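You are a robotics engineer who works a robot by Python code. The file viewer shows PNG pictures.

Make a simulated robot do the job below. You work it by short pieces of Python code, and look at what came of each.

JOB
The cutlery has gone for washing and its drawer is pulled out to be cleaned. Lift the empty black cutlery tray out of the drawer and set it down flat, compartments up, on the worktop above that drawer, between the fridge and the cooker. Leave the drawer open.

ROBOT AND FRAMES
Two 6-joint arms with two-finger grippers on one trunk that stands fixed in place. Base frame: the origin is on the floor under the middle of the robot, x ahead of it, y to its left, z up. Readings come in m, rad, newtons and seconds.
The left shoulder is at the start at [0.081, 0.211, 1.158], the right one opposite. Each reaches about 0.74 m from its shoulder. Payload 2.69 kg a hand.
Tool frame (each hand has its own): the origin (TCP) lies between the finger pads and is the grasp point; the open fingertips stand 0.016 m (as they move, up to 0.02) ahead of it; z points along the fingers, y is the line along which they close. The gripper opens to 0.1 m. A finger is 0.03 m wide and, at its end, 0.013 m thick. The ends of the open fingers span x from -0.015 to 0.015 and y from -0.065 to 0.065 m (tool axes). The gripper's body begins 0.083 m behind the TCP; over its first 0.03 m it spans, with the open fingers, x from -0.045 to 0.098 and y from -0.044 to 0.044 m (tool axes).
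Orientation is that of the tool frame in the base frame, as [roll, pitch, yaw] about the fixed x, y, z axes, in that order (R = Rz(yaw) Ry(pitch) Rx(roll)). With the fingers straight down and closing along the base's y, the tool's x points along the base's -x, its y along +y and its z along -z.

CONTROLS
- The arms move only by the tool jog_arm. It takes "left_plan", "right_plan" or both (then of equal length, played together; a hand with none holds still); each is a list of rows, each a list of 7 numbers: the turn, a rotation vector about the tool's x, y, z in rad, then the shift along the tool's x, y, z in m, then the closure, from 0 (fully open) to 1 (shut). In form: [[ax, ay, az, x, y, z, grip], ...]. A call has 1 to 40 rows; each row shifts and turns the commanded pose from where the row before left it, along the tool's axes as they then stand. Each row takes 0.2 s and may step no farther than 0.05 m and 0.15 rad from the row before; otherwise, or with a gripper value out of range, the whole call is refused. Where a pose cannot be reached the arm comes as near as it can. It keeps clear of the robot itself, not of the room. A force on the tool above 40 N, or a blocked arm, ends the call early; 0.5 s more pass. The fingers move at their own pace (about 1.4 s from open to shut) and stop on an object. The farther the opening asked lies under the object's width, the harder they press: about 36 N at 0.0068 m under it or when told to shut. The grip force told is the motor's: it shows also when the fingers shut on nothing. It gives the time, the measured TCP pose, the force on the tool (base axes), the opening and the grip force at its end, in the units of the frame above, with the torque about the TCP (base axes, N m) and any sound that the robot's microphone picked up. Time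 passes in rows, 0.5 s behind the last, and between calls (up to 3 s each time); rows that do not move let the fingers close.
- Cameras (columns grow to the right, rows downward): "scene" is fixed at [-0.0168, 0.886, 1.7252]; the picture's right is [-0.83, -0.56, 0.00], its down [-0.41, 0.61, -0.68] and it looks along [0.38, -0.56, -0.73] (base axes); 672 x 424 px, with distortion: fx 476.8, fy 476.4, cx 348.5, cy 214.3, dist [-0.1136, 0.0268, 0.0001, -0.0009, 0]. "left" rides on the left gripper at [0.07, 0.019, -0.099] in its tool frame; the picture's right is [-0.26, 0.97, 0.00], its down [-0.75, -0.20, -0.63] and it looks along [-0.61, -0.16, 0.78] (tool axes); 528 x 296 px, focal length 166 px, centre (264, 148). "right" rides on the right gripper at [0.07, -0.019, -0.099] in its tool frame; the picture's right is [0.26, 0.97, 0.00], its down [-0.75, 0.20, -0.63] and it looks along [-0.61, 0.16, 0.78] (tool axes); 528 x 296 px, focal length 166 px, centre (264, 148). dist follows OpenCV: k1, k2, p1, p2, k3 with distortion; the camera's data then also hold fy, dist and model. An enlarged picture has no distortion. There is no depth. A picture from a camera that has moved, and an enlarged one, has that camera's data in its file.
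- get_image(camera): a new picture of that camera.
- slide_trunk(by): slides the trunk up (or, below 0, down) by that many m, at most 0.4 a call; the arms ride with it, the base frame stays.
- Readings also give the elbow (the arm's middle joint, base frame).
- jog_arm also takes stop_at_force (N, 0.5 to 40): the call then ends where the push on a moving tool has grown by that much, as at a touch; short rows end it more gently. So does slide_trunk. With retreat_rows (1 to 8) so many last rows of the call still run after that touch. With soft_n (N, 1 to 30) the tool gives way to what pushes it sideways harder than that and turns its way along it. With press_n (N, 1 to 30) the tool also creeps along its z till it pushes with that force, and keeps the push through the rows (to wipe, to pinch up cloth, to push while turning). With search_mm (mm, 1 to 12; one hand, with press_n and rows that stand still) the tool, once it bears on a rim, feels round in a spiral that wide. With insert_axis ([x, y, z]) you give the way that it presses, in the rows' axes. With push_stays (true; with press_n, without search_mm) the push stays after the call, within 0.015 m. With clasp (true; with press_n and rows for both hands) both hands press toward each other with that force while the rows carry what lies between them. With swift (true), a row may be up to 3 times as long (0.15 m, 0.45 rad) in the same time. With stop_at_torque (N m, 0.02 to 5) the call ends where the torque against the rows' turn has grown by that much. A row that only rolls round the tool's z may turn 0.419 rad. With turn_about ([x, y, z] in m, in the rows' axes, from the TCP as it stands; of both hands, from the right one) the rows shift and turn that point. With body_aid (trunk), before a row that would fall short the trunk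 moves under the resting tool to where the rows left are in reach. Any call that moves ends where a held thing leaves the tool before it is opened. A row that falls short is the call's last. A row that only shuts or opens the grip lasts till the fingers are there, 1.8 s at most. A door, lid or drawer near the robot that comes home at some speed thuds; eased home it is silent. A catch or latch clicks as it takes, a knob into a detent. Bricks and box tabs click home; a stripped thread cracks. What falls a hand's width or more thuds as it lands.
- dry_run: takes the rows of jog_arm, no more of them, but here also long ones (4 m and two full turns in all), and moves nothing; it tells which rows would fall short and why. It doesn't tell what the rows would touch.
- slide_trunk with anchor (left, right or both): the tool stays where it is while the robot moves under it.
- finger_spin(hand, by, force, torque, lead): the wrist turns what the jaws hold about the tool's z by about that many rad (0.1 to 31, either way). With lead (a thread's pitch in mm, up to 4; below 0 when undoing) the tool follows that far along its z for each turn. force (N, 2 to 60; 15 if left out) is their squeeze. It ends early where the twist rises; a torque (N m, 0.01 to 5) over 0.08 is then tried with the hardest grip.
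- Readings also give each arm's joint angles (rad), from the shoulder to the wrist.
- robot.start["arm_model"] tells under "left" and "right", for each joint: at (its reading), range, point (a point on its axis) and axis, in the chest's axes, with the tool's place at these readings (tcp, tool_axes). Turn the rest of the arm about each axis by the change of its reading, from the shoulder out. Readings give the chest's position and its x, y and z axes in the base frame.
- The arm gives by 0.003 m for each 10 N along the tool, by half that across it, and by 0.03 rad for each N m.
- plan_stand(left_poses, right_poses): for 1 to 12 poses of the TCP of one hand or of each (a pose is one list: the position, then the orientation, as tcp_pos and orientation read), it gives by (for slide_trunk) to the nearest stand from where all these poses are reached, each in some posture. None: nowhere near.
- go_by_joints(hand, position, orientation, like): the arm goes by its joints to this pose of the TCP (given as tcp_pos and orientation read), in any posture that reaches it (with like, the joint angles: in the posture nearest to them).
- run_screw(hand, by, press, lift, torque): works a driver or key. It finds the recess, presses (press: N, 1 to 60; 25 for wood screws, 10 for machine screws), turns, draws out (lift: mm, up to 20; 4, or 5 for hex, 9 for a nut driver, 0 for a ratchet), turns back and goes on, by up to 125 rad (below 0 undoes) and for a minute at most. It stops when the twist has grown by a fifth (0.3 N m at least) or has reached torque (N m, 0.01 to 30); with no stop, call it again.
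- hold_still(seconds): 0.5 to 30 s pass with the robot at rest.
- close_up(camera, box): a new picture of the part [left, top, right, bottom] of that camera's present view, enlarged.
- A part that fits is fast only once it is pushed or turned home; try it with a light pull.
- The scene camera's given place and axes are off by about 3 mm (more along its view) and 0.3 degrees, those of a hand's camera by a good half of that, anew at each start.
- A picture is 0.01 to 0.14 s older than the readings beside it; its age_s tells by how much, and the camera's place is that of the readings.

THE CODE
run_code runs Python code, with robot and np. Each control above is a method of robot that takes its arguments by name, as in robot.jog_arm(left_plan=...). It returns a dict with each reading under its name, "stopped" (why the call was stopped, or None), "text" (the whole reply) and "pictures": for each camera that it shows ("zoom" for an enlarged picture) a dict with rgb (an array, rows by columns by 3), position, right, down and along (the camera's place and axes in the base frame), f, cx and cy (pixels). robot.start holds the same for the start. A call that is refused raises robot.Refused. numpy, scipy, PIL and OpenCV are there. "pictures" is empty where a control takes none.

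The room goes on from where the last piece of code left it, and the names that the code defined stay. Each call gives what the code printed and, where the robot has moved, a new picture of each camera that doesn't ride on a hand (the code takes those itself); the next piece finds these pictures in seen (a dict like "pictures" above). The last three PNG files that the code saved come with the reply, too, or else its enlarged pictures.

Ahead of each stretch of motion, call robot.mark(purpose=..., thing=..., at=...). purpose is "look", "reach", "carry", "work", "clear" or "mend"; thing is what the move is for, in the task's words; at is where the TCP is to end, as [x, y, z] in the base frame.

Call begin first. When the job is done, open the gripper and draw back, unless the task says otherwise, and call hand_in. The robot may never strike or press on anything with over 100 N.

Request:
begin()

```text
The code runs in /workdir/runs/start0.
time: 0.0
left_tcp_pos: [0.1942, 0.2572, 1.1487]
left_orientation: [3.141, -0.003, -3.141]
left_ft_force: [0.5, 0.4, -0.5]
left_wrist_torque: [0.0, 0.02, 0.04]
left_opening: 0.0998
left_grasp_force: 0.1
left_joint angles: [0.628, 2.159, 0.0, 2.321, -0.719, 1.639, -2.356]
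left_elbow: [0.0563, 0.4482, 1.3208]
right_tcp_pos: [0.2705, -0.2864, 1.0953]
right_orientation: [3.141, -0.001, -3.141]
right_ft_force: [-0.2, 0.2, 0.0]
right_wrist_torque: [0.04, 0.0, 0.04]
right_opening: 0.1
right_grasp_force: 0.1
right_joint angles: [0.136, 2.279, 0.0, 2.173, -0.892, 1.307, -2.641]
right_elbow: [0.0832, -0.4301, 1.3419]
trunk travel left (down, up): [-0.712, 0.228]
chest position: [0.0004, -0.0003, 1.155]
chest axes: [[1.0, 0.0, -0.0001], [0.0, 1.0, 0.0], [0.0001, 0.0, 1.0]]
at 0 s; pictures: scene
```

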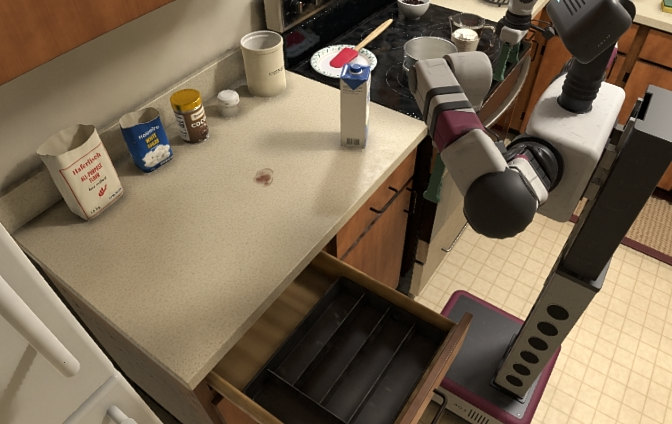

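```python
from PIL import Image
import json
print({k:v for k,v in robot.start.items() if k not in('pictures','text')})
s=robot.start['pictures']['scene']
print({k:v for k,v in s.items() if k!='rgb'})
def save(p,name,scale=2):
    im=Image.fromarray(p['rgb']); im=im.resize((im.width*scale,im.height*scale),Image.LANCZOS); im.save(name)
save(s,'scene.png')
L=robot.get_image(camera='left')['pictures']['left']; save(L,'left.png')
R=robot.get_image(camera='right')['pictures']['right']; save(R,'right.png')
print({k:v for k,v in L.items() if k!='rgb'})
```

```text
{'stopped': None, 'time': 0.0, 'left_tcp_pos': [0.1942, 0.2572, 1.1487], 'left_orientation': [3.141, -0.003, -3.141], 'left_ft_force': [0.5, 0.4, -0.5], 'left_wrist_torque': [0.0, 0.02, 0.04], 'left_opening': 0.0998, 'left_grasp_force': 0.1, 'left_joint angles': [0.628, 2.159, 0.0, 2.321, -0.719, 1.639, -2.356], 'left_elbow': [0.0563, 0.4482, 1.3208], 'right_tcp_pos': [0.2705, -0.2864, 1.0953], 'right_orientation': [3.141, -0.001, -3.141], 'right_ft_force': [-0.2, 0.2, 0.0], 'right_wrist_torque': [0.04, 0.0, 0.04], 'right_opening': 0.1, 'right_grasp_force': 0.1, 'right_joint angles': [0.136, 2.279, 0.0, 2.173, -0.892, 1.307, -2.641], 'right_elbow': [0.0832, -0.4301, 1.3419], 'trunk travel left (down, up)': [-0.712, 0.228], 'chest position': [0.0004, -0.0003, 1.155], 'chest axes': [[1.0, 0.0, -0.0001], [0.0, 1.0, 0.0], [0.0001, 0.0, 1.0]], 'arm_model': {'left': {'at': [0.62814, 2.1588, 0.0, 2.32129, -0.7182, 1.63886, -2.35672], 'range': [[-1.15192, 2.96706], [-0.40143, 2.56563], [0.0, 0.0], [0.03491, 2.51327], [-2.86234, 2.86234], [-2.00713, 2.00713], [-3.00197, 3.00197]], 'point': [[0.0699, 0.148, 0.0001], [0.0811, 0.2112, 0.0035], [0.0667, 0.2844, 0.0469], [0.0553, 0.4503, 0.1636], [0.1203, 0.411, 0.1894], [0.193, 0.2579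, 0.2003], [0.193, 0.2579, 0.1453]], 'axis': [[0.0, -0.9553, -0.2955], [0.8091, -0.1737, 0.5614], [0.0, 0.0, 0.0], [0.5635, 0.5006, -0.6572], [-0.7056, 0.7054, -0.0676], [0.7071, 0.7071, -0.0008], [0.0008, 0.0004, 1.0]], 'slides': [False, False, False, False, False, False, False], 'tcp': [0.1928, 0.2578, -0.0047], 'tool_axes': [[-1.0, 0.0005, 0.0008], [0.0005, 1.0, -0.0004], [-0.0008, -0.0004, -1.0]]}, 'right': {'at': [0.13544, 2.27975, 0.0, 2.17346, -0.89134, 1.30673, -2.64051], 'range': [[-1.15192, 2.96706], [-0.40143, 2.56563], [0.0, 0.0], [0.03491, 2.51327], [-2.86234, 2.86234], [-2.00713, 2.00713], [-3.00197, 3.00197]], 'point': [[0.0699, -0.148, 0.0001], [0.0725, -0.2122, 0.0002], [0.0679, -0.2778, 0.0561], [0.0843, -0.4297, 0.1901], [0.1623, -0.4114, 0.1871], [0.2705, -0.2873, 0.1454], [0.2705, -0.2873, 0.0904]], 'axis': [[0.0, -0.9553, 0.2955], [-0.9908, -0.0399, -0.129], [0.0, 0.0, 0.0], [-0.1239, 0.6486, 0.751], [0.8467, 0.4637, -0.2608], [-0.4804, 0.8771, 0.0001], [0.0001, 0.0002, -1.0]], 'slides': [False, False, False, False, False, False, False], 'tcp': [0.2705, -0.2873, -0.0596], 'tool_axes': [[-1.0, 0.0, -0.0001], [0.0, 1.0, 0.0002], [0.0001, 0.0002, -1.0]]}}}
{'position': array([-0.0168,  0.886 ,  1.7252]), 'right': array([-0.828 , -0.5607,  0.    ]), 'down': array([-0.4118,  0.6081, -0.6788]), 'along': array([ 0.3806, -0.562 , -0.7344]), 'f': 476.8, 'cx': 348.5, 'cy': 214.3, 'fy': 476.4, 'dist': array([-1.136e-01,  2.680e-02,  1.000e-04, -9.000e-04,  0.000e+00]), 'model': 'radial', 'age_s': 0.093}
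{'position': array([0.1231, 0.2757, 1.2481]), 'right': array([ 2.593e-01,  9.658e-01, -9.000e-04]), 'down': array([ 0.7513, -0.2012,  0.6286]), 'along': array([ 0.607 , -0.1636, -0.7778]), 'f': 166.4, 'cx': 264.0, 'cy': 148.0, 'age_s': 0.089}
at 0 s; pictures: scene.png, left.png, right.png
```

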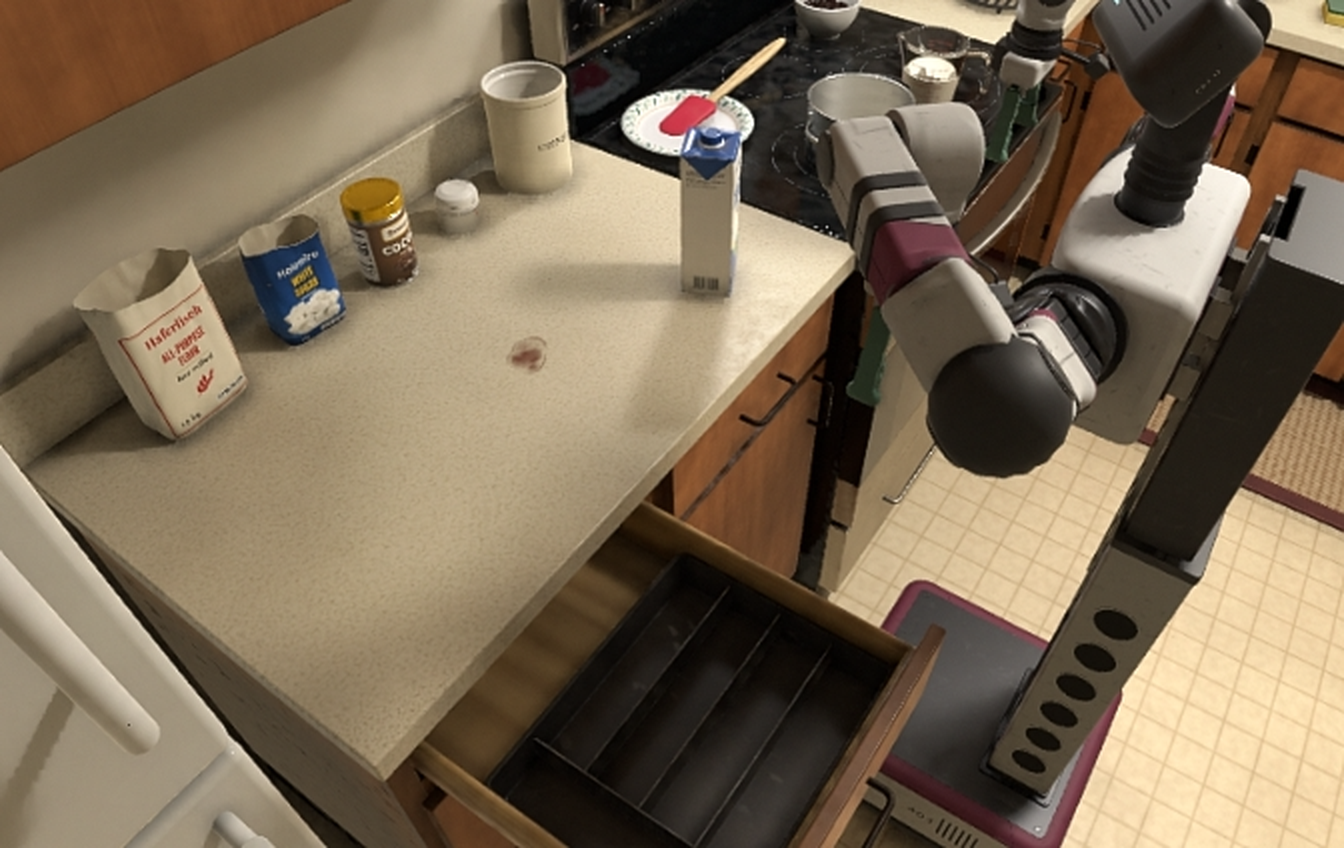

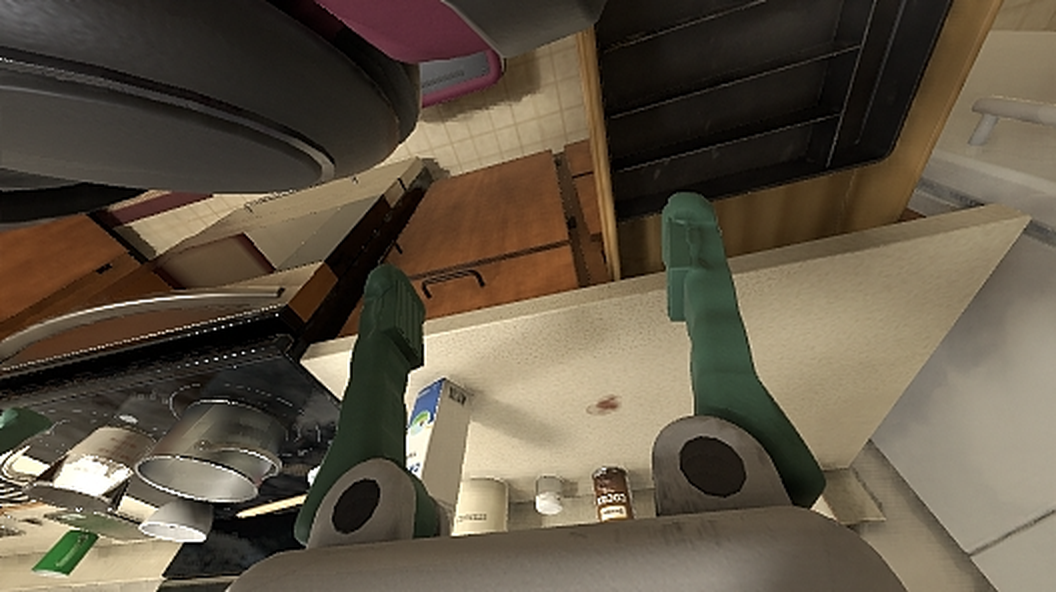

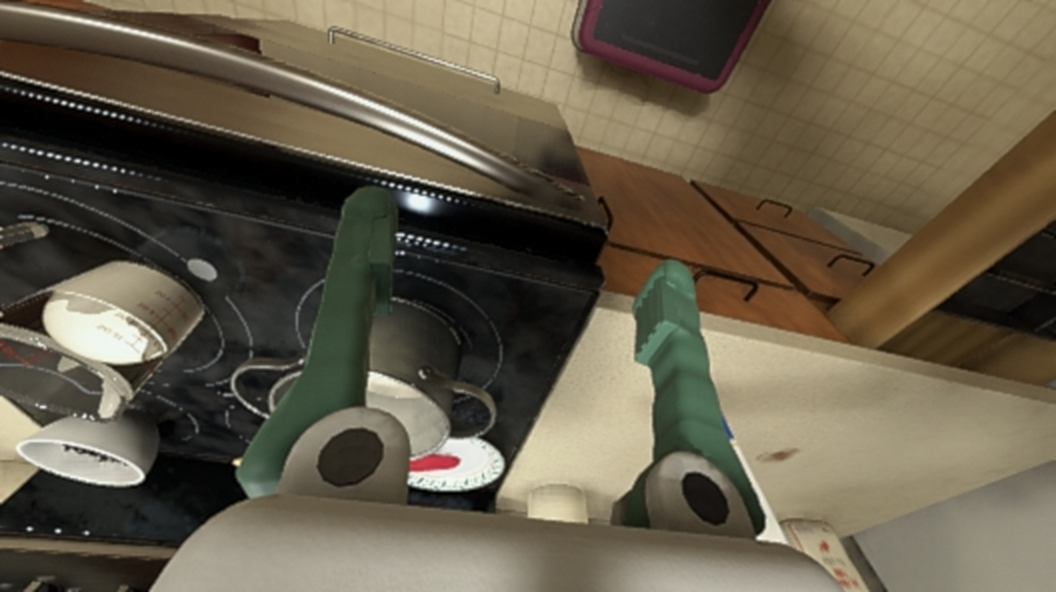

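```python
import cv2
def zoom(cam,box,name,gamma=1.0):
    r=robot.close_up(camera=cam,box=box)
    p=r['pictures']['zoom']
    a=(255*(p['rgb']/255.)**gamma).astype(np.uint8)
    Image.fromarray(a).save(name)
    print(name,a.shape,{k:v for k,v in p.items() if k!='rgb'})
    return p
Z1=zoom('scene',[200,234,500,424],'z1.png',0.55)
Z2=zoom('left',[280,0,528,140],'z2.png',0.55)
```

```text
z1.png (422, 672, 3) {'position': array([-0.0168,  0.886 ,  1.7252]), 'right': array([-0.828 , -0.5607,  0.    ]), 'down': array([-0.4118,  0.6081, -0.6788]), 'along': array([ 0.3806, -0.562 , -0.7344]), 'f': 1020.0, 'cx': 332.1, 'cy': -42.2, 'age_s': 0.093}
z2.png (296, 528, 3) {'position': array([0.1231, 0.2757, 1.2481]), 'right': array([ 2.593e-01,  9.658e-01, -9.000e-04]), 'down': array([ 0.7513, -0.2012,  0.6286]), 'along': array([ 0.607 , -0.1636, -0.7778]), 'f': 351.9, 'cx': -30.2, 'cy': 312.9, 'age_s': 0.089}
at 0 s; pictures: z1.png, z2.png
```

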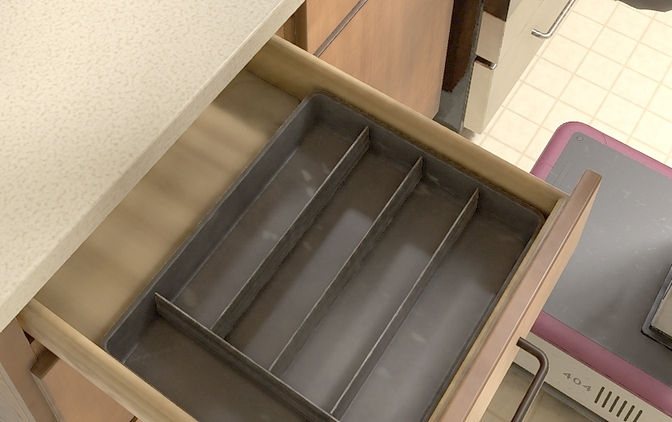

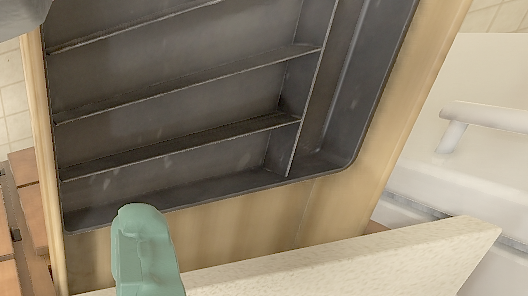

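```python
def big(p,name,scale=2,gamma=0.55):
    a=(255*(p['rgb']/255.)**gamma).astype(np.uint8)
    im=Image.fromarray(a); im.resize((im.width*scale,im.height*scale),Image.BICUBIC).save(name)
big(Z1,'z1.png');big(Z2,'z2.png',3)
```

```text
at 0 s; pictures: z1.png, z2.png
```

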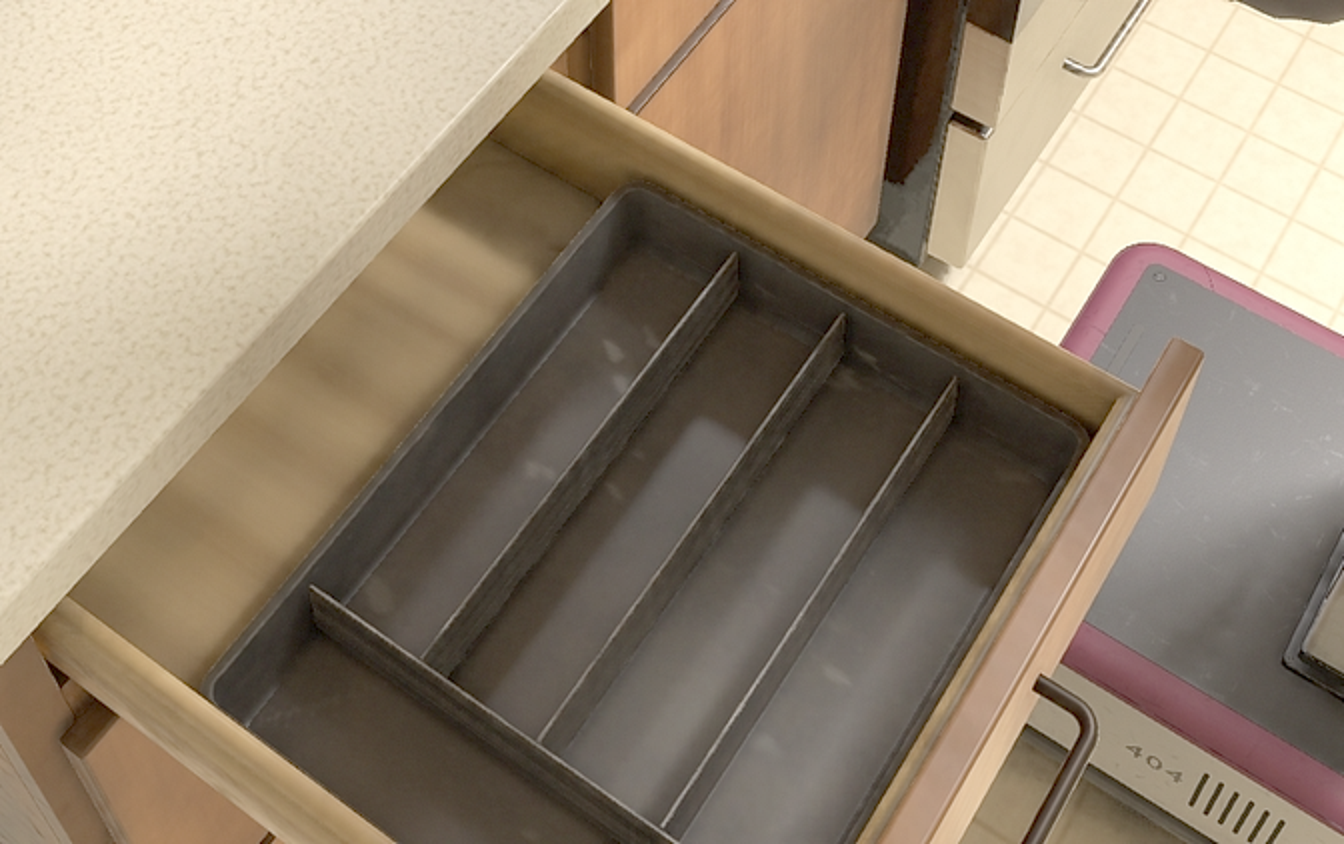

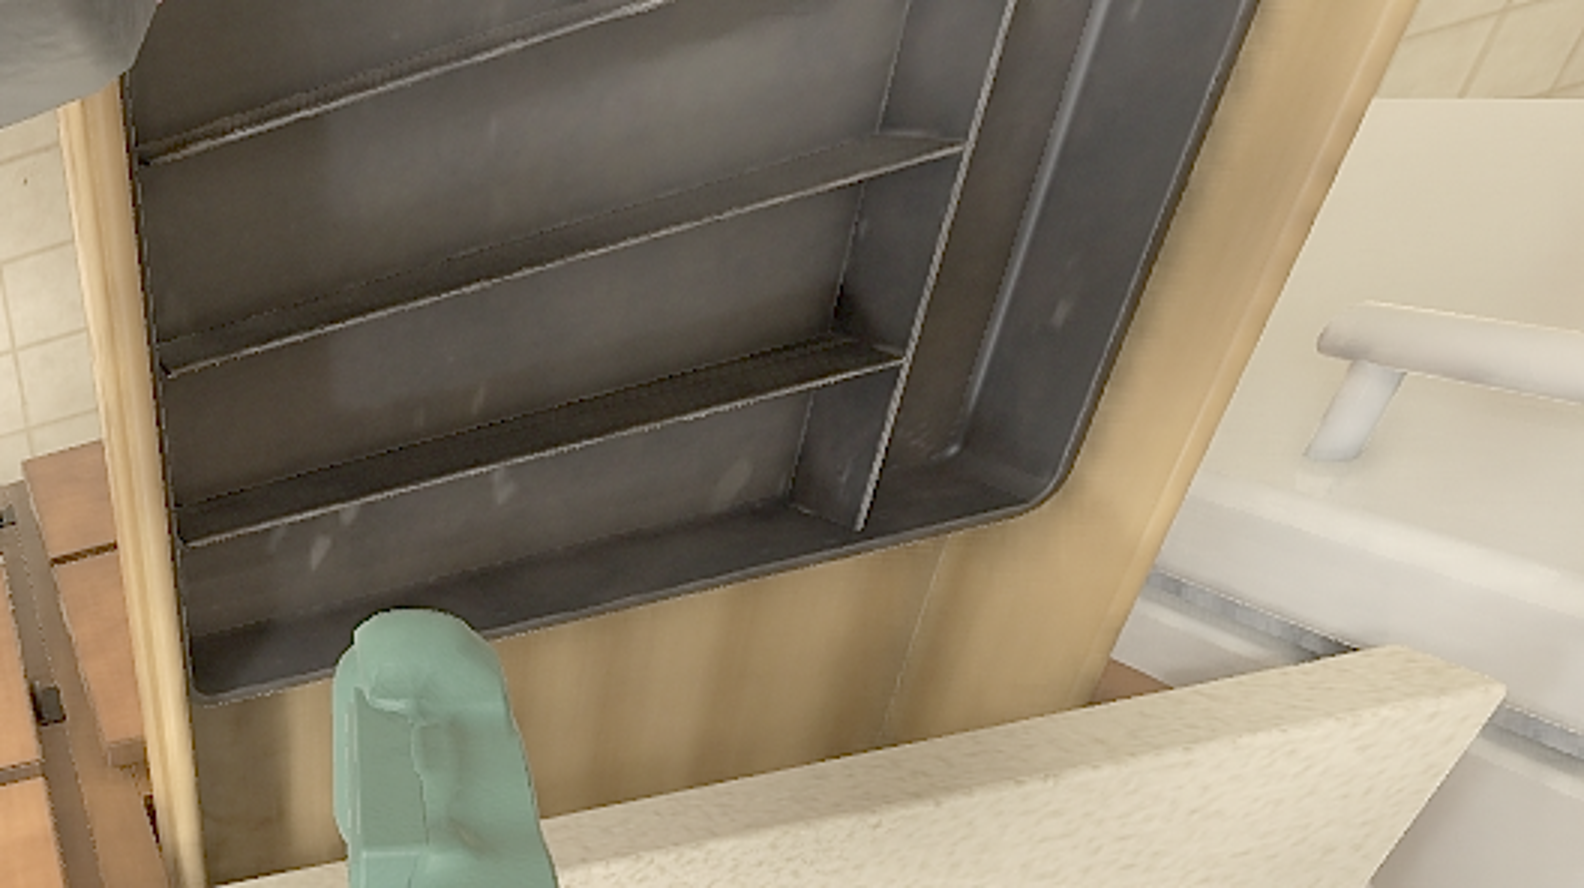

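```python
def ray(p,u,v,scale=1):
    u=(u+0.5)/scale-0.5; v=(v+0.5)/scale-0.5
    if 'dist' in p:
        K=np.array([[p['f'],0,p['cx']],[0,p.get('fy',p['f']),p['cy']],[0,0,1]])
        x,y=cv2.undistortPoints(np.array([[[u,v]]],float),K,np.array(p['dist']))[0,0]
    else:
        x=(u-p['cx'])/p['f']; y=(v-p['cy'])/p['f']
    d=x*np.array(p['right'])+y*np.array(p['down'])+np.array(p['along'])
    return np.array(p['position']),d/np.linalg.norm(d)
def tri(*rays):
    A=np.zeros((3,3));b=np.zeros(3)
    for o,d in rays:
        M=np.eye(3)-np.outer(d,d);A+=M;b+=M@o
    X=np.linalg.solve(A,b)
    return X.round(4),[round(float(np.linalg.norm(np.cross(X-o,d))),4) for o,d in rays]
def onz(r,z):
    o,d=r; return (o+d*(z-o[2])/d[2]).round(4)
def proj(p,X):
    q=np.array(X)-p['position']; x,y,z=q@p['right'],q@p['down'],q@p['along']
    x/=z;y/=z
    if 'dist' in p:
        k1,k2,p1,p2,k3=p['dist']; r2=x*x+y*y; s=1+k1*r2+k2*r2*r2
        x,y=x*s+2*p1*x*y+p2*(r2+2*x*x), y*s+p1*(r2+2*y*y)+2*p2*x*y
    return p['cx']+p['f']*x, p['cy']+p.get('fy',p['f'])*y
pairs={'d1 right':((736,254),(186,545)),'d2 right':((843,315),(169,375)),'d3 right':((954,378),(150,162)),
'd1 cross':((422,660),(903,361)),'d2 cross':((539,741),(963,148)),'cross far':((312,587),(860,528)),
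'corner far right':((632,183),(197,700)),'corner far left':((205,692),(1048,498))}
for k,(a,b) in pairs.items(): print(k,tri(ray(Z1,*a,2),ray(Z2,*b,3)))
print('worktop corner',tri(ray(s,386,779,2),ray(Z2,1504,688,3)))
print('worktop corner right',tri(ray(s,853,246,2),ray(L,299,359,2)))
print('stain',tri(ray(s,528,355,2),ray(L,606,405,2),ray(R,778,455,2)))
print('milk corner',tri(ray(s,730,297,2),ray(L,443,376,2)))
```

```text
d1 right (array([0.3009, 0.3508, 0.7838]), [0.0025, 0.0025])
d2 right (array([0.233 , 0.351 , 0.7828]), [0.0022, 0.0022])
d3 right (array([0.1643, 0.3519, 0.7835]), [0.0009, 0.0009])
d1 cross (array([0.2997, 0.6247, 0.7887]), [0.0027, 0.0027])
d2 cross (array([0.2317, 0.6245, 0.7886]), [0.0023, 0.0023])
cross far (array([0.3655, 0.6264, 0.7893]), [0.0026, 0.0026])
corner far right (array([0.3718, 0.3476, 0.7909]), [0.0026, 0.0026])
corner far left (array([0.3702, 0.694 , 0.7943]), [0.0018, 0.0018])
worktop corner (array([0.4104, 0.7636, 0.9069]), [0.0107, 0.0107])
worktop corner right (array([ 0.4397, -0.2038,  0.8789]), [0.0039, 0.0039])
stain (array([0.6558, 0.2746, 0.9119]), [0.0033, 0.002, 0.0015])
milk corner (array([0.5098, 0.03  , 0.907 ]), [0.0038, 0.0038])
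at 0 s; pictures: none, as the robot has not moved
```

```python
for z in (0.90,0.91,0.92):
  print(z)
  for k,a in {'corner L':(386,779),'corner R':(853,246),'edge mid':(640,482),'back L':(24,470),'flour front L':(176,441),'flour front R':(247,390),'sugar L':(290,347),'sugar R':(347,318),'cocoa':(398,285),'milk a':(682,294),'milk b':(730,297),'stain':(528,355)}.items():
    print('  ',k,onz(ray(s,*a,2),z))
print(tri(ray(Z1,245,724,2),ray(Z2,957,452,3)))
print(tri(ray(Z1,345,605,2),ray(Z2,793,505,3)))
print('marks',tri(ray(Z1,538,468,2),ray(Z2,502,485,3)),tri(ray(Z1,613,350,2),ray(Z2,320,552,3)),tri(ray(Z1,380,598,2),ray(Z2,735,483,3)))
Z3=zoom('scene',[0,100,340,424],'z3.png',0.8);big(Z3,'z3.png',2,0.8)
Z4=zoom('left',[264,74,528,296],'z4.png',0.8);big(Z4,'z4.png',3,0.8)
```

```text
0.9
   corner L [0.4022 0.7655 0.9   ]
   corner R [ 0.427  -0.1704  0.9   ]
   edge mid [0.4189 0.3576 0.9   ]
   back L [1.0396 0.7606 0.9   ]
   flour front L [0.9194 0.6224 0.9   ]
   flour front R [0.917  0.5163 0.9   ]
   sugar L [0.9348 0.4323 0.9   ]
   sugar R [0.9153 0.3501 0.9   ]
   cocoa [0.9089 0.2618 0.9   ]
   milk a [0.5687 0.059  0.9   ]
   milk b [0.5112 0.0278 0.9   ]
   stain [0.662 0.269 0.9  ]
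0.91
   corner L [0.3971 0.767  0.91  ]
   corner R [ 0.4216 -0.1576  0.91  ]
   edge mid [0.4136 0.364  0.91  ]
   back L [1.0268 0.7621 0.91  ]
   flour front L [0.908  0.6256 0.91  ]
   flour front R [0.9057 0.5208 0.91  ]
   sugar L [0.9232 0.4378 0.91  ]
   sugar R [0.904  0.3566 0.91  ]
   cocoa [0.8977 0.2694 0.91  ]
   milk a [0.5616 0.069  0.91  ]
   milk b [0.5048 0.0382 0.91  ]
   stain [0.6537 0.2765 0.91  ]
0.92
   corner L [0.392  0.7684 0.92  ]
   corner R [ 0.4162 -0.1448  0.92  ]
   edge mid [0.4083 0.3704 0.92  ]
   back L [1.014  0.7637 0.92  ]
   flour front L [0.8967 0.6288 0.92  ]
   flour front R [0.8944 0.5253 0.92  ]
   sugar L [0.9117 0.4433 0.92  ]
   sugar R [0.8927 0.3631 0.92  ]
   cocoa [0.8865 0.2769 0.92  ]
   milk a [0.5545 0.0791 0.92  ]
   milk b [0.4984 0.0486 0.92  ]
   stain [0.6455 0.284  0.92  ]
(array([0.3609, 0.6862, 0.7528]), [0.0016, 0.0016])
(array([0.3596, 0.6161, 0.7611]), [0.0046, 0.0046])
marks (array([0.3272, 0.4984, 0.7447]), [0.0015, 0.0015]) (array([0.3363, 0.4181, 0.7438]), [0.0023, 0.0023]) (array([0.3517, 0.5996, 0.7455]), [0.0029, 0.0029])
z3.png (422, 672, 3) {'position': array([-0.0168,  0.886 ,  1.7252]), 'right': array([-0.828 , -0.5607,  0.    ]), 'down': array([-0.4118,  0.6081, -0.6788]), 'along': array([ 0.3806, -0.562 , -0.7344]), 'f': 576.7, 'cx': 458.5, 'cy': 147.7, 'age_s': 0.093}
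z4.png (296, 528, 3) {'position': array([0.1231, 0.2757, 1.2481]), 'right': array([ 2.593e-01,  9.658e-01, -9.000e-04]), 'down': array([ 0.7513, -0.2012,  0.6286]), 'along': array([ 0.607 , -0.1636, -0.7778]), 'f': 221.9, 'cx': 176.0, 'cy': 98.7, 'age_s': 0.089}
at 0 s; pictures: z3.png, z4.png
```

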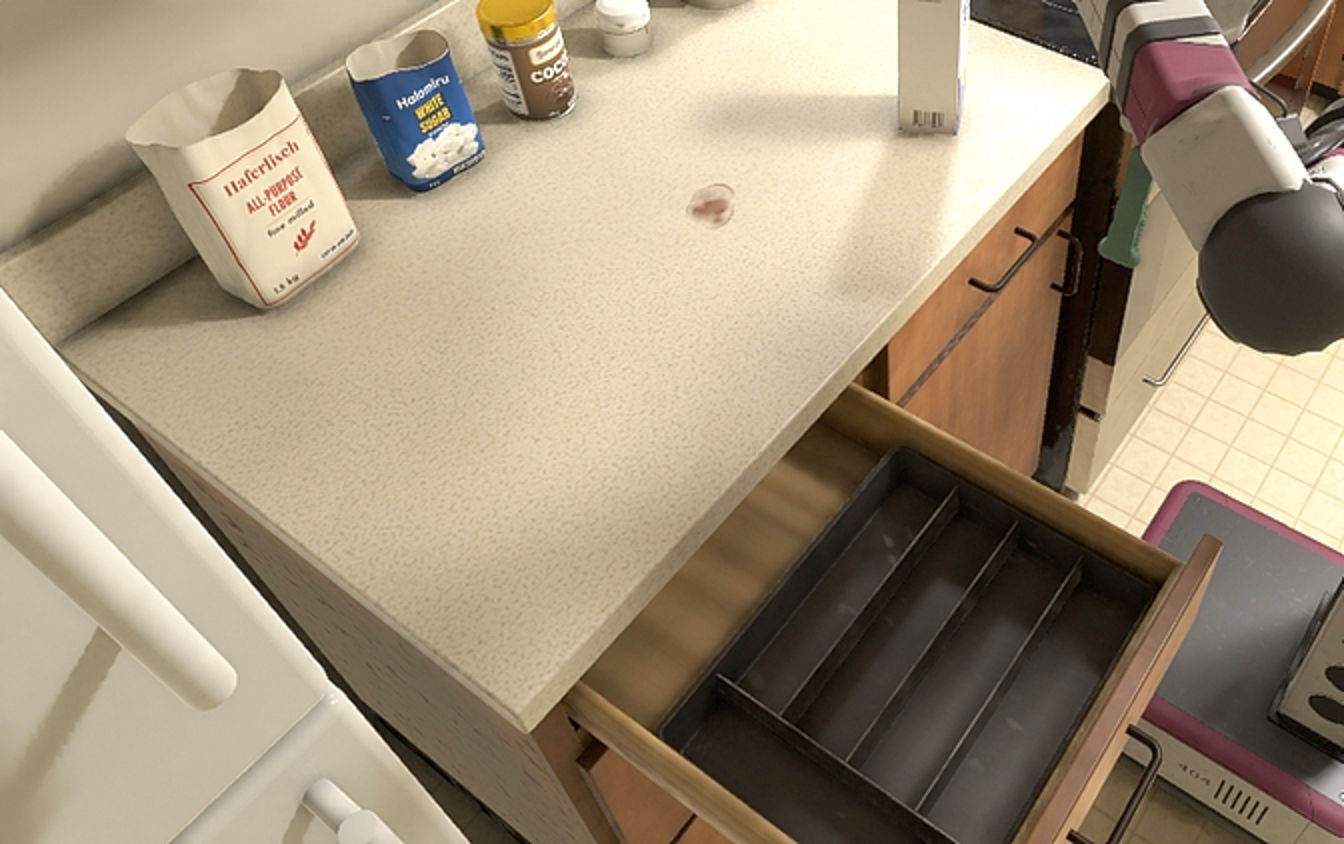

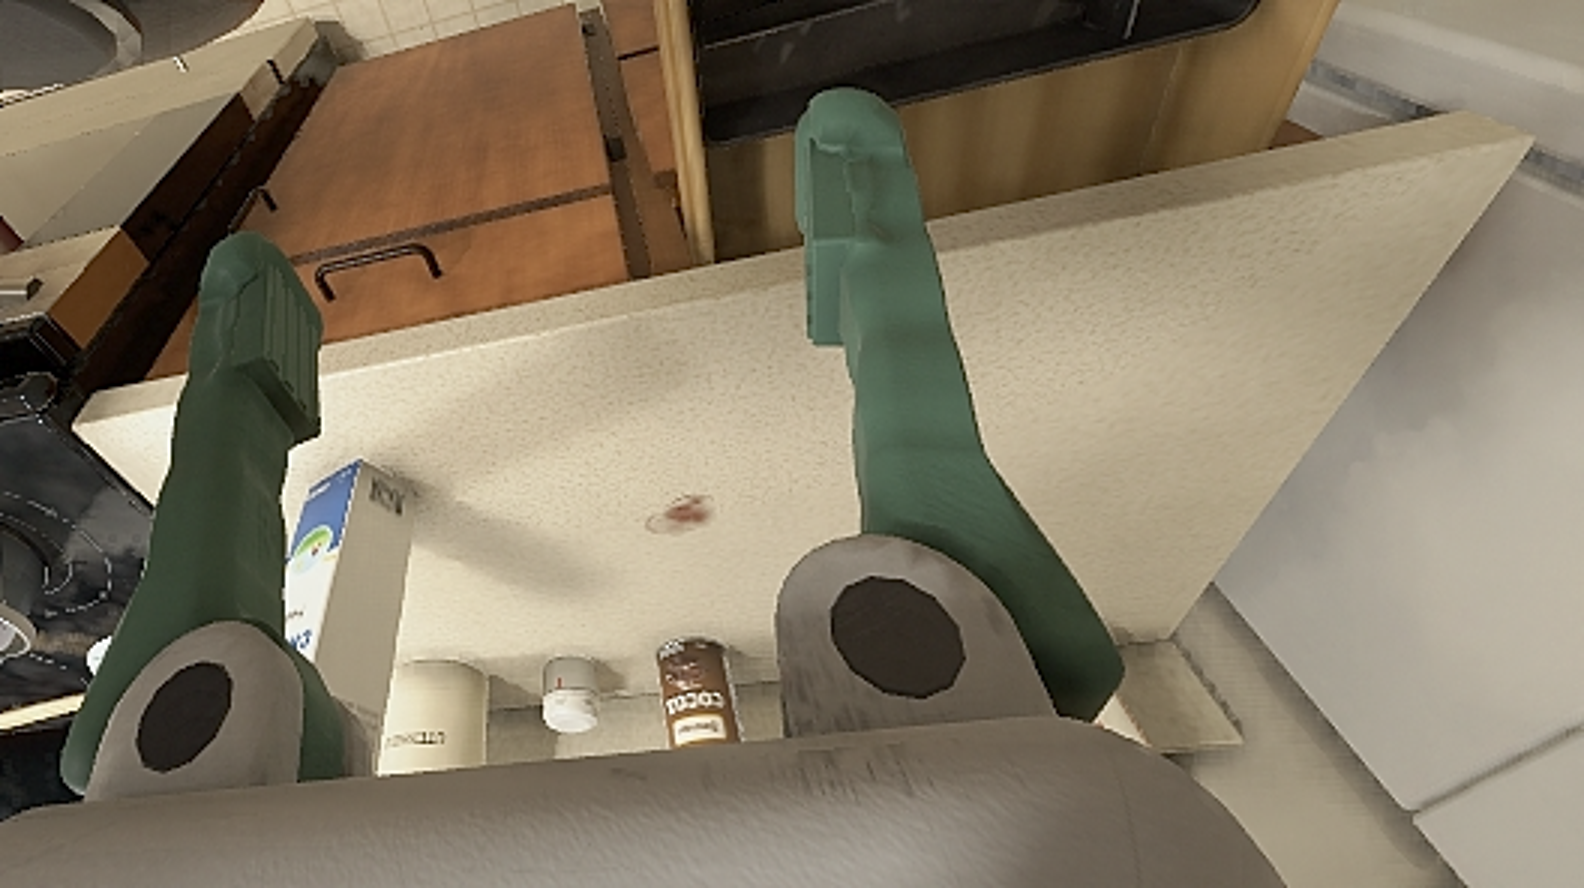

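```python
from scipy.spatial.transform import Rotation as Rot
from scipy.optimize import least_squares
print('top corner',tri(ray(Z3,521,712,2),ray(Z4,1534,137,3)),'bottom corner',tri(ray(Z3,528,733,2),ray(Z4,1462,110,3)))
for a in [(1534,137),(1250,190),(940,252),(600,320),(330,375),(75,427)]: print('edge L',onz(ray(Z4,*a,3),0.912))
for a in [(521,712),(700,510),(880,320),(1105,80)]: print('edge S',onz(ray(Z3,*a,2),0.912))
M=robot.start['arm_model']['left']
q0=np.array(M['at']);P=np.array(M['point']);AX=np.array(M['axis']);RG=np.array(M['range'])
chest=np.array(robot.start['chest position'])
def fk(q,chest=chest):
    Rm=np.eye(3);t=np.zeros(3);pts=[]
    for i in range(7):
        pts.append(Rm@P[i]+t+chest)
        if np.linalg.norm(AX[i])>0:
            Ri=Rot.from_rotvec(AX[i]/np.linalg.norm(AX[i])*(q[i]-q0[i])).as_matrix()
            t=t+Rm@(P[i]-Ri@P[i]);Rm=Rm@Ri
    return Rm@np.array(M['tcp'])+t+chest, Rm@np.array(M['tool_axes']).T, np.array(pts)
idx=[0,1,3,4,5,6]
def ik(p,Rt,qi,chest=chest):
    def full(x): q=np.zeros(7);q[idx]=x;return q
    def f(x):
        a,b,_=fk(full(x),chest); return np.r_[a-p,0.2*Rot.from_matrix(b@Rt.T).as_rotvec()]
    r=least_squares(f,np.clip(qi[idx],RG[idx,0]+1e-3,RG[idx,1]-1e-3),bounds=(RG[idx,0],RG[idx,1]))
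    return full(r.x),np.linalg.norm(r.fun)
def Rg(tilt,side=1):
    z=np.array([0,np.sin(tilt),-np.cos(tilt)]);y=np.array([side,0,0.]);return np.c_[np.cross(y,z),y,z]
p0=np.array(robot.start['left_tcp_pos']);R0=Rot.from_euler('xyz',robot.start['left_orientation']).as_matrix()
def follow(poses,q):
    out=[]
    for (pa,Ra),(pb,Rb) in zip(poses[:-1],poses[1:]):
        w=Rot.from_matrix(Rb@Ra.T).as_rotvec();em=0
        for u in np.linspace(0,1,9)[1:]:
            q,e=ik(pa+(pb-pa)*u,Rot.from_rotvec(w*u).as_matrix()@Ra,q);em=max(e,em)
        out.append((q.round(2),round(em,4),fk(q)[2][3].round(3)))
    return out
for side in (1,-1):
  for gx in (0.232,0.198):
    for tl in (25,35,45):
        Rt=Rg(np.radians(tl),side);px=0.59-(0.232-gx)
        o=follow([(p0,R0),(np.array([gx,0.5,0.88]),Rt),(np.array([gx,0.522,0.773]),Rt),(np.array([gx,0.522,0.99]),Rt),(np.array([px,0.50,0.98]),Rt),(np.array([px,0.50,0.942]),Rt)],q0)
        print(side,gx,tl)
        for k in o: print('    ',*k)
```

```text
top corner (array([0.4158, 0.7607, 0.9111]), [0.0028, 0.0028]) bottom corner (array([0.4183, 0.7634, 0.8735]), [0.0019, 0.0019])
edge L [0.4185 0.7608 0.912 ]
edge L [0.4161 0.6251 0.912 ]
edge L [0.4163 0.4584 0.912 ]
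edge L [0.4166 0.2457 0.912 ]
edge L [0.4179 0.0485 0.912 ]
edge L [ 0.4193 -0.1667  0.912 ]
edge S [0.4123 0.7615 0.912 ]
edge S [0.4182 0.5615 0.912 ]
edge S [0.4165 0.3091 0.912 ]
edge S [ 0.4158 -0.1409  0.912 ]
1 0.232 25
     [-1.13  2.57  0.    2.16 -2.48  0.64 -3.  ] 0.0479 [0.231 0.404 1.282]
     [-1.15  2.35  0.    2.08 -2.68  0.5  -3.  ] 0.0837 [0.185 0.444 1.269]
     [-0.87  2.57  0.    2.41 -2.34  1.06 -3.  ] 0.0981 [0.215 0.392 1.32 ]
     [-0.87  2.57  0.    1.47 -2.86 -0.22 -2.73] 0.1868 [0.214 0.392 1.32 ]
     [-0.9   2.57  0.    1.51 -2.86 -0.18 -2.73] 0.1922 [0.217 0.393 1.316]
1 0.232 35
     [-1.11  2.57  0.    2.21 -2.47  0.78 -3.  ] 0.0343 [0.23  0.403 1.285]
     [-1.15  2.41  0.    2.11 -2.63  0.61 -3.  ] 0.0936 [0.198 0.435 1.272]
     [-0.88  2.57  0.    2.42 -2.34  1.16 -3.  ] 0.0768 [0.215 0.393 1.318]
     [-0.85  2.57  0.    1.58 -2.68  0.05 -3.  ] 0.1952 [0.212 0.391 1.323]
     [-0.89  2.57  0.    1.58 -2.66  0.04 -3.  ] 0.2002 [0.216 0.393 1.318]
1 0.232 45
     [-1.1   2.57  0.    2.24 -2.47  0.89 -3.  ] 0.0393 [0.23  0.403 1.286]
     [-1.15  2.46  0.    2.13 -2.58  0.7  -3.  ] 0.1079 [0.21  0.426 1.275]
     [-0.9   2.57  0.    2.43 -2.35  1.25 -3.  ] 0.0858 [0.217 0.393 1.316]
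     [-0.83  2.57  0.    1.65 -2.74  0.2  -3.  ] 0.2039 [0.211 0.39  1.326]
     [-0.87  2.57  0.    1.65 -2.72  0.18 -3.  ] 0.2097 [0.214 0.392 1.32 ]
1 0.198 25
     [-1.15  2.57  0.    2.23 -2.47  0.71 -3.  ] 0.0474 [0.232 0.405 1.279]
     [-1.15  2.26  0.    2.14 -2.72  0.6  -3.  ] 0.0816 [0.163 0.458 1.263]
     [-0.9   2.57  0.    2.47 -2.32  1.12 -3.  ] 0.0971 [0.217 0.394 1.315]
     [-0.88  2.57  0.    1.56 -2.62 -0.04 -3.  ] 0.1691 [0.215 0.393 1.319]
     [-0.93  2.57  0.    1.56 -2.6  -0.06 -3.  ] 0.1714 [0.219 0.394 1.312]
1 0.198 35
     [-1.15  2.57  0.    2.26 -2.46  0.83 -3.  ] 0.0324 [0.232 0.405 1.279]
     [-1.15  2.3   0.    2.18 -2.68  0.71 -3.  ] 0.0906 [0.173 0.452 1.265]
     [-0.92  2.57  0.    2.48 -2.33  1.21 -3.  ] 0.0736 [0.218 0.394 1.314]
     [-0.85  2.57  0.    1.64 -2.66  0.13 -3.  ] 0.1763 [0.213 0.391 1.323]
     [-0.9   2.57  0.    1.63 -2.65  0.1  -3.  ] 0.1795 [0.216 0.393 1.317]
1 0.198 45
     [-1.14  2.57  0.    2.28 -2.46  0.94 -3.  ] 0.0262 [0.232 0.405 1.28 ]
     [-1.15  2.33  0.    2.2  -2.65  0.81 -3.  ] 0.1047 [0.181 0.447 1.268]
     [-0.94  2.57  0.    2.48 -2.33  1.3  -3.  ] 0.083 [0.219 0.395 1.311]
     [-0.83  2.57  0.    1.71 -2.71  0.29 -3.  ] 0.1851 [0.211 0.39  1.325]
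     [-0.88  2.57  0.    1.71 -2.7   0.25 -3.  ] 0.1894 [0.215 0.392 1.319]
-1 0.232 25
     [-0.75  2.05  0.    2.01 -1.94  0.91 -0.88] 0.0393 [0.113 0.475 1.262]
     [-0.4   1.23  0.    1.79 -2.41  1.34 -1.35] 0.0 [0.021 0.482 1.063]
     [-0.32  1.98  0.    1.9  -1.73  1.47 -1.18] 0.0531 [0.1   0.479 1.26 ]
     [ 1.07  0.87  0.    0.69 -2.86  1.68 -2.02] 0.0356 [0.312 0.385 1.122]
     [ 1.02  0.84  0.    0.64 -2.86  1.59 -2.01] 0.0354 [0.312 0.381 1.107]
-1 0.232 35
     [-0.41  1.6   0.    2.15 -2.28  1.54 -0.98] 0.0314 [0.058 0.5   1.161]
     [-0.37  1.11  0.    1.9  -2.69  1.52 -1.31] 0.0 [0.018 0.468 1.032]
     [-0.37  2.04  0.    2.07 -1.9   1.48 -0.94] 0.0383 [0.106 0.472 1.274]
     [ 0.95  0.88  0.    0.92 -2.86  1.71 -1.98] 0.0543 [0.297 0.396 1.097]
     [ 0.9   0.85  0.    0.88 -2.86  1.63 -1.97] 0.0546 [0.295 0.392 1.083]
-1 0.232 45
     [-0.31  1.36  0.    2.24 -2.58  1.88 -1.07] 0.0268 [0.049 0.494 1.095]
     [-0.36  1.05  0.    1.95 -2.86  1.62 -1.31] 0.0132 [0.016 0.459 1.015]
     [-0.43  2.1   0.    2.2  -2.03  1.5  -0.75] 0.0199 [0.115 0.464 1.286]
     [-0.99  2.57  0.    1.26 -0.55  0.34 -2.07] 0.1488 [0.223 0.397 1.303]
     [-1.09  2.57  0.    1.31 -0.35  0.19 -2.25] 0.1561 [0.229 0.402 1.288]
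-1 0.198 25
     [-0.85  2.11  0.    2.1  -2.07  0.9  -0.69] 0.0464 [0.125 0.47  1.267]
     [-0.54  1.3   0.    1.86 -2.39  1.23 -1.26] 0.0063 [0.004 0.486 1.09 ]
     [-0.38  2.    0.    2.01 -1.79  1.5  -1.04] 0.0724 [0.102 0.477 1.264]
     [ 0.99  0.89  0.    0.86 -2.86  1.81 -1.99] 0.0458 [0.3   0.395 1.107]
     [ 0.93  0.86  0.    0.83 -2.86  1.73 -1.97] 0.0194 [0.298 0.392 1.09 ]
-1 0.198 35
     [-0.65  1.83  0.    2.22 -2.26  1.31 -0.74] 0.0394 [0.074 0.493 1.22 ]
     [-0.5   1.17  0.    1.96 -2.67  1.45 -1.21] 0.0 [-0.002  0.474  1.055]
     [-0.45  2.08  0.    2.2  -1.96  1.5  -0.77] 0.0547 [0.113 0.468 1.28 ]
     [ 0.87  0.91  0.    1.09 -2.86  1.83 -1.94] 0.0398 [0.283 0.406 1.085]
     [ 0.82  0.88  0.    1.05 -2.86  1.75 -1.92] 0.0407 [0.278 0.403 1.069]
-1 0.198 45
     [-0.47  1.49  0.    2.31 -2.53  1.77 -0.91] 0.0375 [0.038 0.498 1.133]
     [-0.47  1.09  0.    2.02 -2.86  1.58 -1.23] 0.0112 [-0.006  0.463  1.032]
     [-0.54  2.15  0.    2.31 -2.09  1.51 -0.57] 0.0339 [0.125 0.459 1.292]
     [-0.94  2.57  0.    1.29 -0.74  0.43 -1.88] 0.1296 [0.22  0.395 1.31 ]
     [-1.04  2.57  0.    1.31 -0.61  0.31 -1.99] 0.1374 [0.227 0.4   1.295]
at 0 s; pictures: none, as the robot has not moved
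```

```python
AXn=np.array([a/np.linalg.norm(a) if np.linalg.norm(a)>0 else a for a in AX])
Ks=[np.array([[0,-a[2],a[1]],[a[2],0,-a[0]],[-a[1],a[0],0]]) for a in AXn];K2=[k@k for k in Ks]
TC=np.array(M['tcp']);TA=Rot.from_matrix(np.array(M['tool_axes']).T).as_matrix();I3=np.eye(3)
def fkj(q,h=0):
    Rm=I3;t=chest+np.array([0,0,h]);pts=[];ax=[]
    for i in idx:
        pts.append(Rm@P[i]+t);ax.append(Rm@AXn[i])
        d=q[i]-q0[i];Ri=I3+np.sin(d)*Ks[i]+(1-np.cos(d))*K2[i]
        t=t+Rm@(P[i]-Ri@P[i]);Rm=Rm@Ri
    p=Rm@TC+t;pts=np.array(pts);ax=np.array(ax)
    return p,Rm@TA,np.r_[np.cross(ax,p-pts).T,0.2*ax.T],pts
def rv(Rm):
    c=np.clip((np.trace(Rm)-1)/2,-1,1);a=np.arccos(c);v=np.array([Rm[2,1]-Rm[1,2],Rm[0,2]-Rm[2,0],Rm[1,0]-Rm[0,1]])/2
    n=np.linalg.norm(v);return v*(a/n) if n>1e-9 else v
def ik2(p,Rt,q,h=0,it=40):
    q=q.copy()
    for _ in range(it):
        a,b,J,_p=fkj(q,h);e=np.r_[p-a,0.2*rv(Rt@b.T)];n=np.linalg.norm(e)
        if n<1e-4:break
        dq=J.T@np.linalg.solve(J@J.T+(1e-5+0.1*n*n)*np.eye(6),e)
        m=np.abs(dq).max()
        if m>0.5:dq*=0.5/m
        q[idx]+=dq
    return q,n
def marg(q): return min((q[idx]-RG[idx,0]).min(),(RG[idx,1]-q[idx]).min())
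rng=np.random.default_rng(0)
def allik(p,Rt,h=0,n=30):
    S=[]
    for _ in range(n):
        q,e=ik2(p,Rt,rng.uniform(RG[:,0],RG[:,1]),h)
        q=(q+np.pi)%(2*np.pi)-np.pi
        if e<1e-3 and marg(q)>0 and not any(np.abs(q-x).max()<0.05 for x in S):S.append(q)
    return S
for side in (1,-1):
  for tl in (0,20,35):
    Rt=Rg(np.radians(tl),side);print('side',side,'tilt',tl)
    for nm,p,hs in [('grasp',[0.198,0.522,0.773],(0,0.1)),('lift',[0.198,0.522,0.98],(0,0.1,0.2)),('place',[0.55,0.49,0.942],(0,))]:
        for h in hs: print('   ',nm,h,[q[idx].round(2).tolist() for q in allik(np.array(p),Rt,h)])
```

```text
side 1 tilt 0
    grasp 0 [[-0.61, 1.37, 1.48, -1.65, 0.98, 1.26], [-0.68, 1.34, 1.97, 1.16, -1.04, -1.35]]
    grasp 0.1 [[-0.37, 1.0, 1.17, -1.95, 1.04, 1.06], [-0.41, 0.86, 1.62, 0.87, -1.21, -1.66]]
    lift 0 []
    lift 0.1 []
    lift 0.2 [[-0.63, 1.41, 1.5, -1.62, 0.97, 1.27], [-0.71, 1.39, 1.99, 1.18, -1.0, -1.32]]
    place 0 []
side 1 tilt 20
    grasp 0 [[-0.57, 1.35, 1.79, -2.25, 1.13, 1.8], [-0.59, 0.98, 2.12, 0.51, -1.44, -1.23]]
    grasp 0.1 [[-0.41, 0.95, 1.5, -2.53, 1.1, 1.55], [-0.42, 0.61, 1.72, 0.25, -1.29, -1.51]]
    lift 0 []
    lift 0.1 []
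    lift 0.2 [[-0.58, 1.39, 1.8, -2.22, 1.12, 1.83], [-0.61, 1.03, 2.14, 0.54, -1.43, -1.19]]
    place 0 [[1.01, 0.59, 0.79, 0.11, -1.81, -1.79]]
side 1 tilt 35
    grasp 0 [[-0.5, 1.17, 1.96, -2.68, 1.45, 1.93], [-0.5, 0.65, 2.08, -0.0, -1.61, -1.41]]
    grasp 0.1 [[-0.4, 0.42, 1.64, -0.21, -1.26, -1.46]]
    lift 0 []
    lift 0.1 [[-0.84, 2.07, 2.13, -2.22, 1.04, 2.54], [-0.98, 2.26, 2.12, -2.24, 0.89, 2.73]]
    lift 0.2 [[-0.51, 0.67, 2.11, 0.02, -1.63, -1.39], [-0.5, 1.21, 1.98, -2.65, 1.45, 1.95]]
    place 0 [[0.93, 0.49, 0.88, -0.2, -1.77, -1.77]]
side -1 tilt 0
    grasp 0 [[-0.61, 1.37, 1.48, -1.65, 0.98, -1.88], [-0.68, 1.34, 1.97, 1.16, -1.04, 1.79]]
    grasp 0.1 [[-0.37, 1.0, 1.17, -1.95, 1.04, -2.08], [-0.41, 0.86, 1.62, 0.87, -1.21, 1.49]]
    lift 0 []
    lift 0.1 []
    lift 0.2 [[-0.71, 1.39, 1.99, 1.18, -1.0, 1.82], [-0.63, 1.41, 1.49, -1.62, 0.97, -1.88]]
    place 0 []
side -1 tilt 20
    grasp 0 [[-0.59, 0.99, 2.11, 0.51, -1.44, 1.91], [-0.57, 1.35, 1.79, -2.25, 1.13, -1.34]]
    grasp 0.1 [[-0.42, 0.62, 1.72, 0.25, -1.29, 1.63], [-0.41, 0.95, 1.5, -2.53, 1.1, -1.59]]
    lift 0 []
    lift 0.1 []
    lift 0.2 [[-0.59, 1.39, 1.8, -2.22, 1.12, -1.32], [-0.61, 1.03, 2.14, 0.54, -1.43, 1.95]]
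    place 0 [[1.01, 0.59, 0.79, 0.11, -1.81, 1.35]]
side -1 tilt 35
    grasp 0 [[-0.5, 0.65, 2.08, -0.0, -1.6, 1.73], [-0.5, 1.17, 1.96, -2.67, 1.45, -1.21]]
    grasp 0.1 [[-0.4, 0.43, 1.64, -0.2, -1.26, 1.68]]
    lift 0 []
    lift 0.1 [[-0.84, 2.07, 2.13, -2.22, 1.03, -0.6], [-0.97, 2.25, 2.12, -2.24, 0.89, -0.42]]
    lift 0.2 [[-0.51, 0.67, 2.11, 0.02, -1.63, 1.75], [-0.5, 1.21, 1.98, -2.65, 1.45, -1.19]]
    place 0 [[0.93, 0.49, 0.88, -0.2, -1.77, 1.38]]
at 0 s; pictures: none, as the robot has not moved
```

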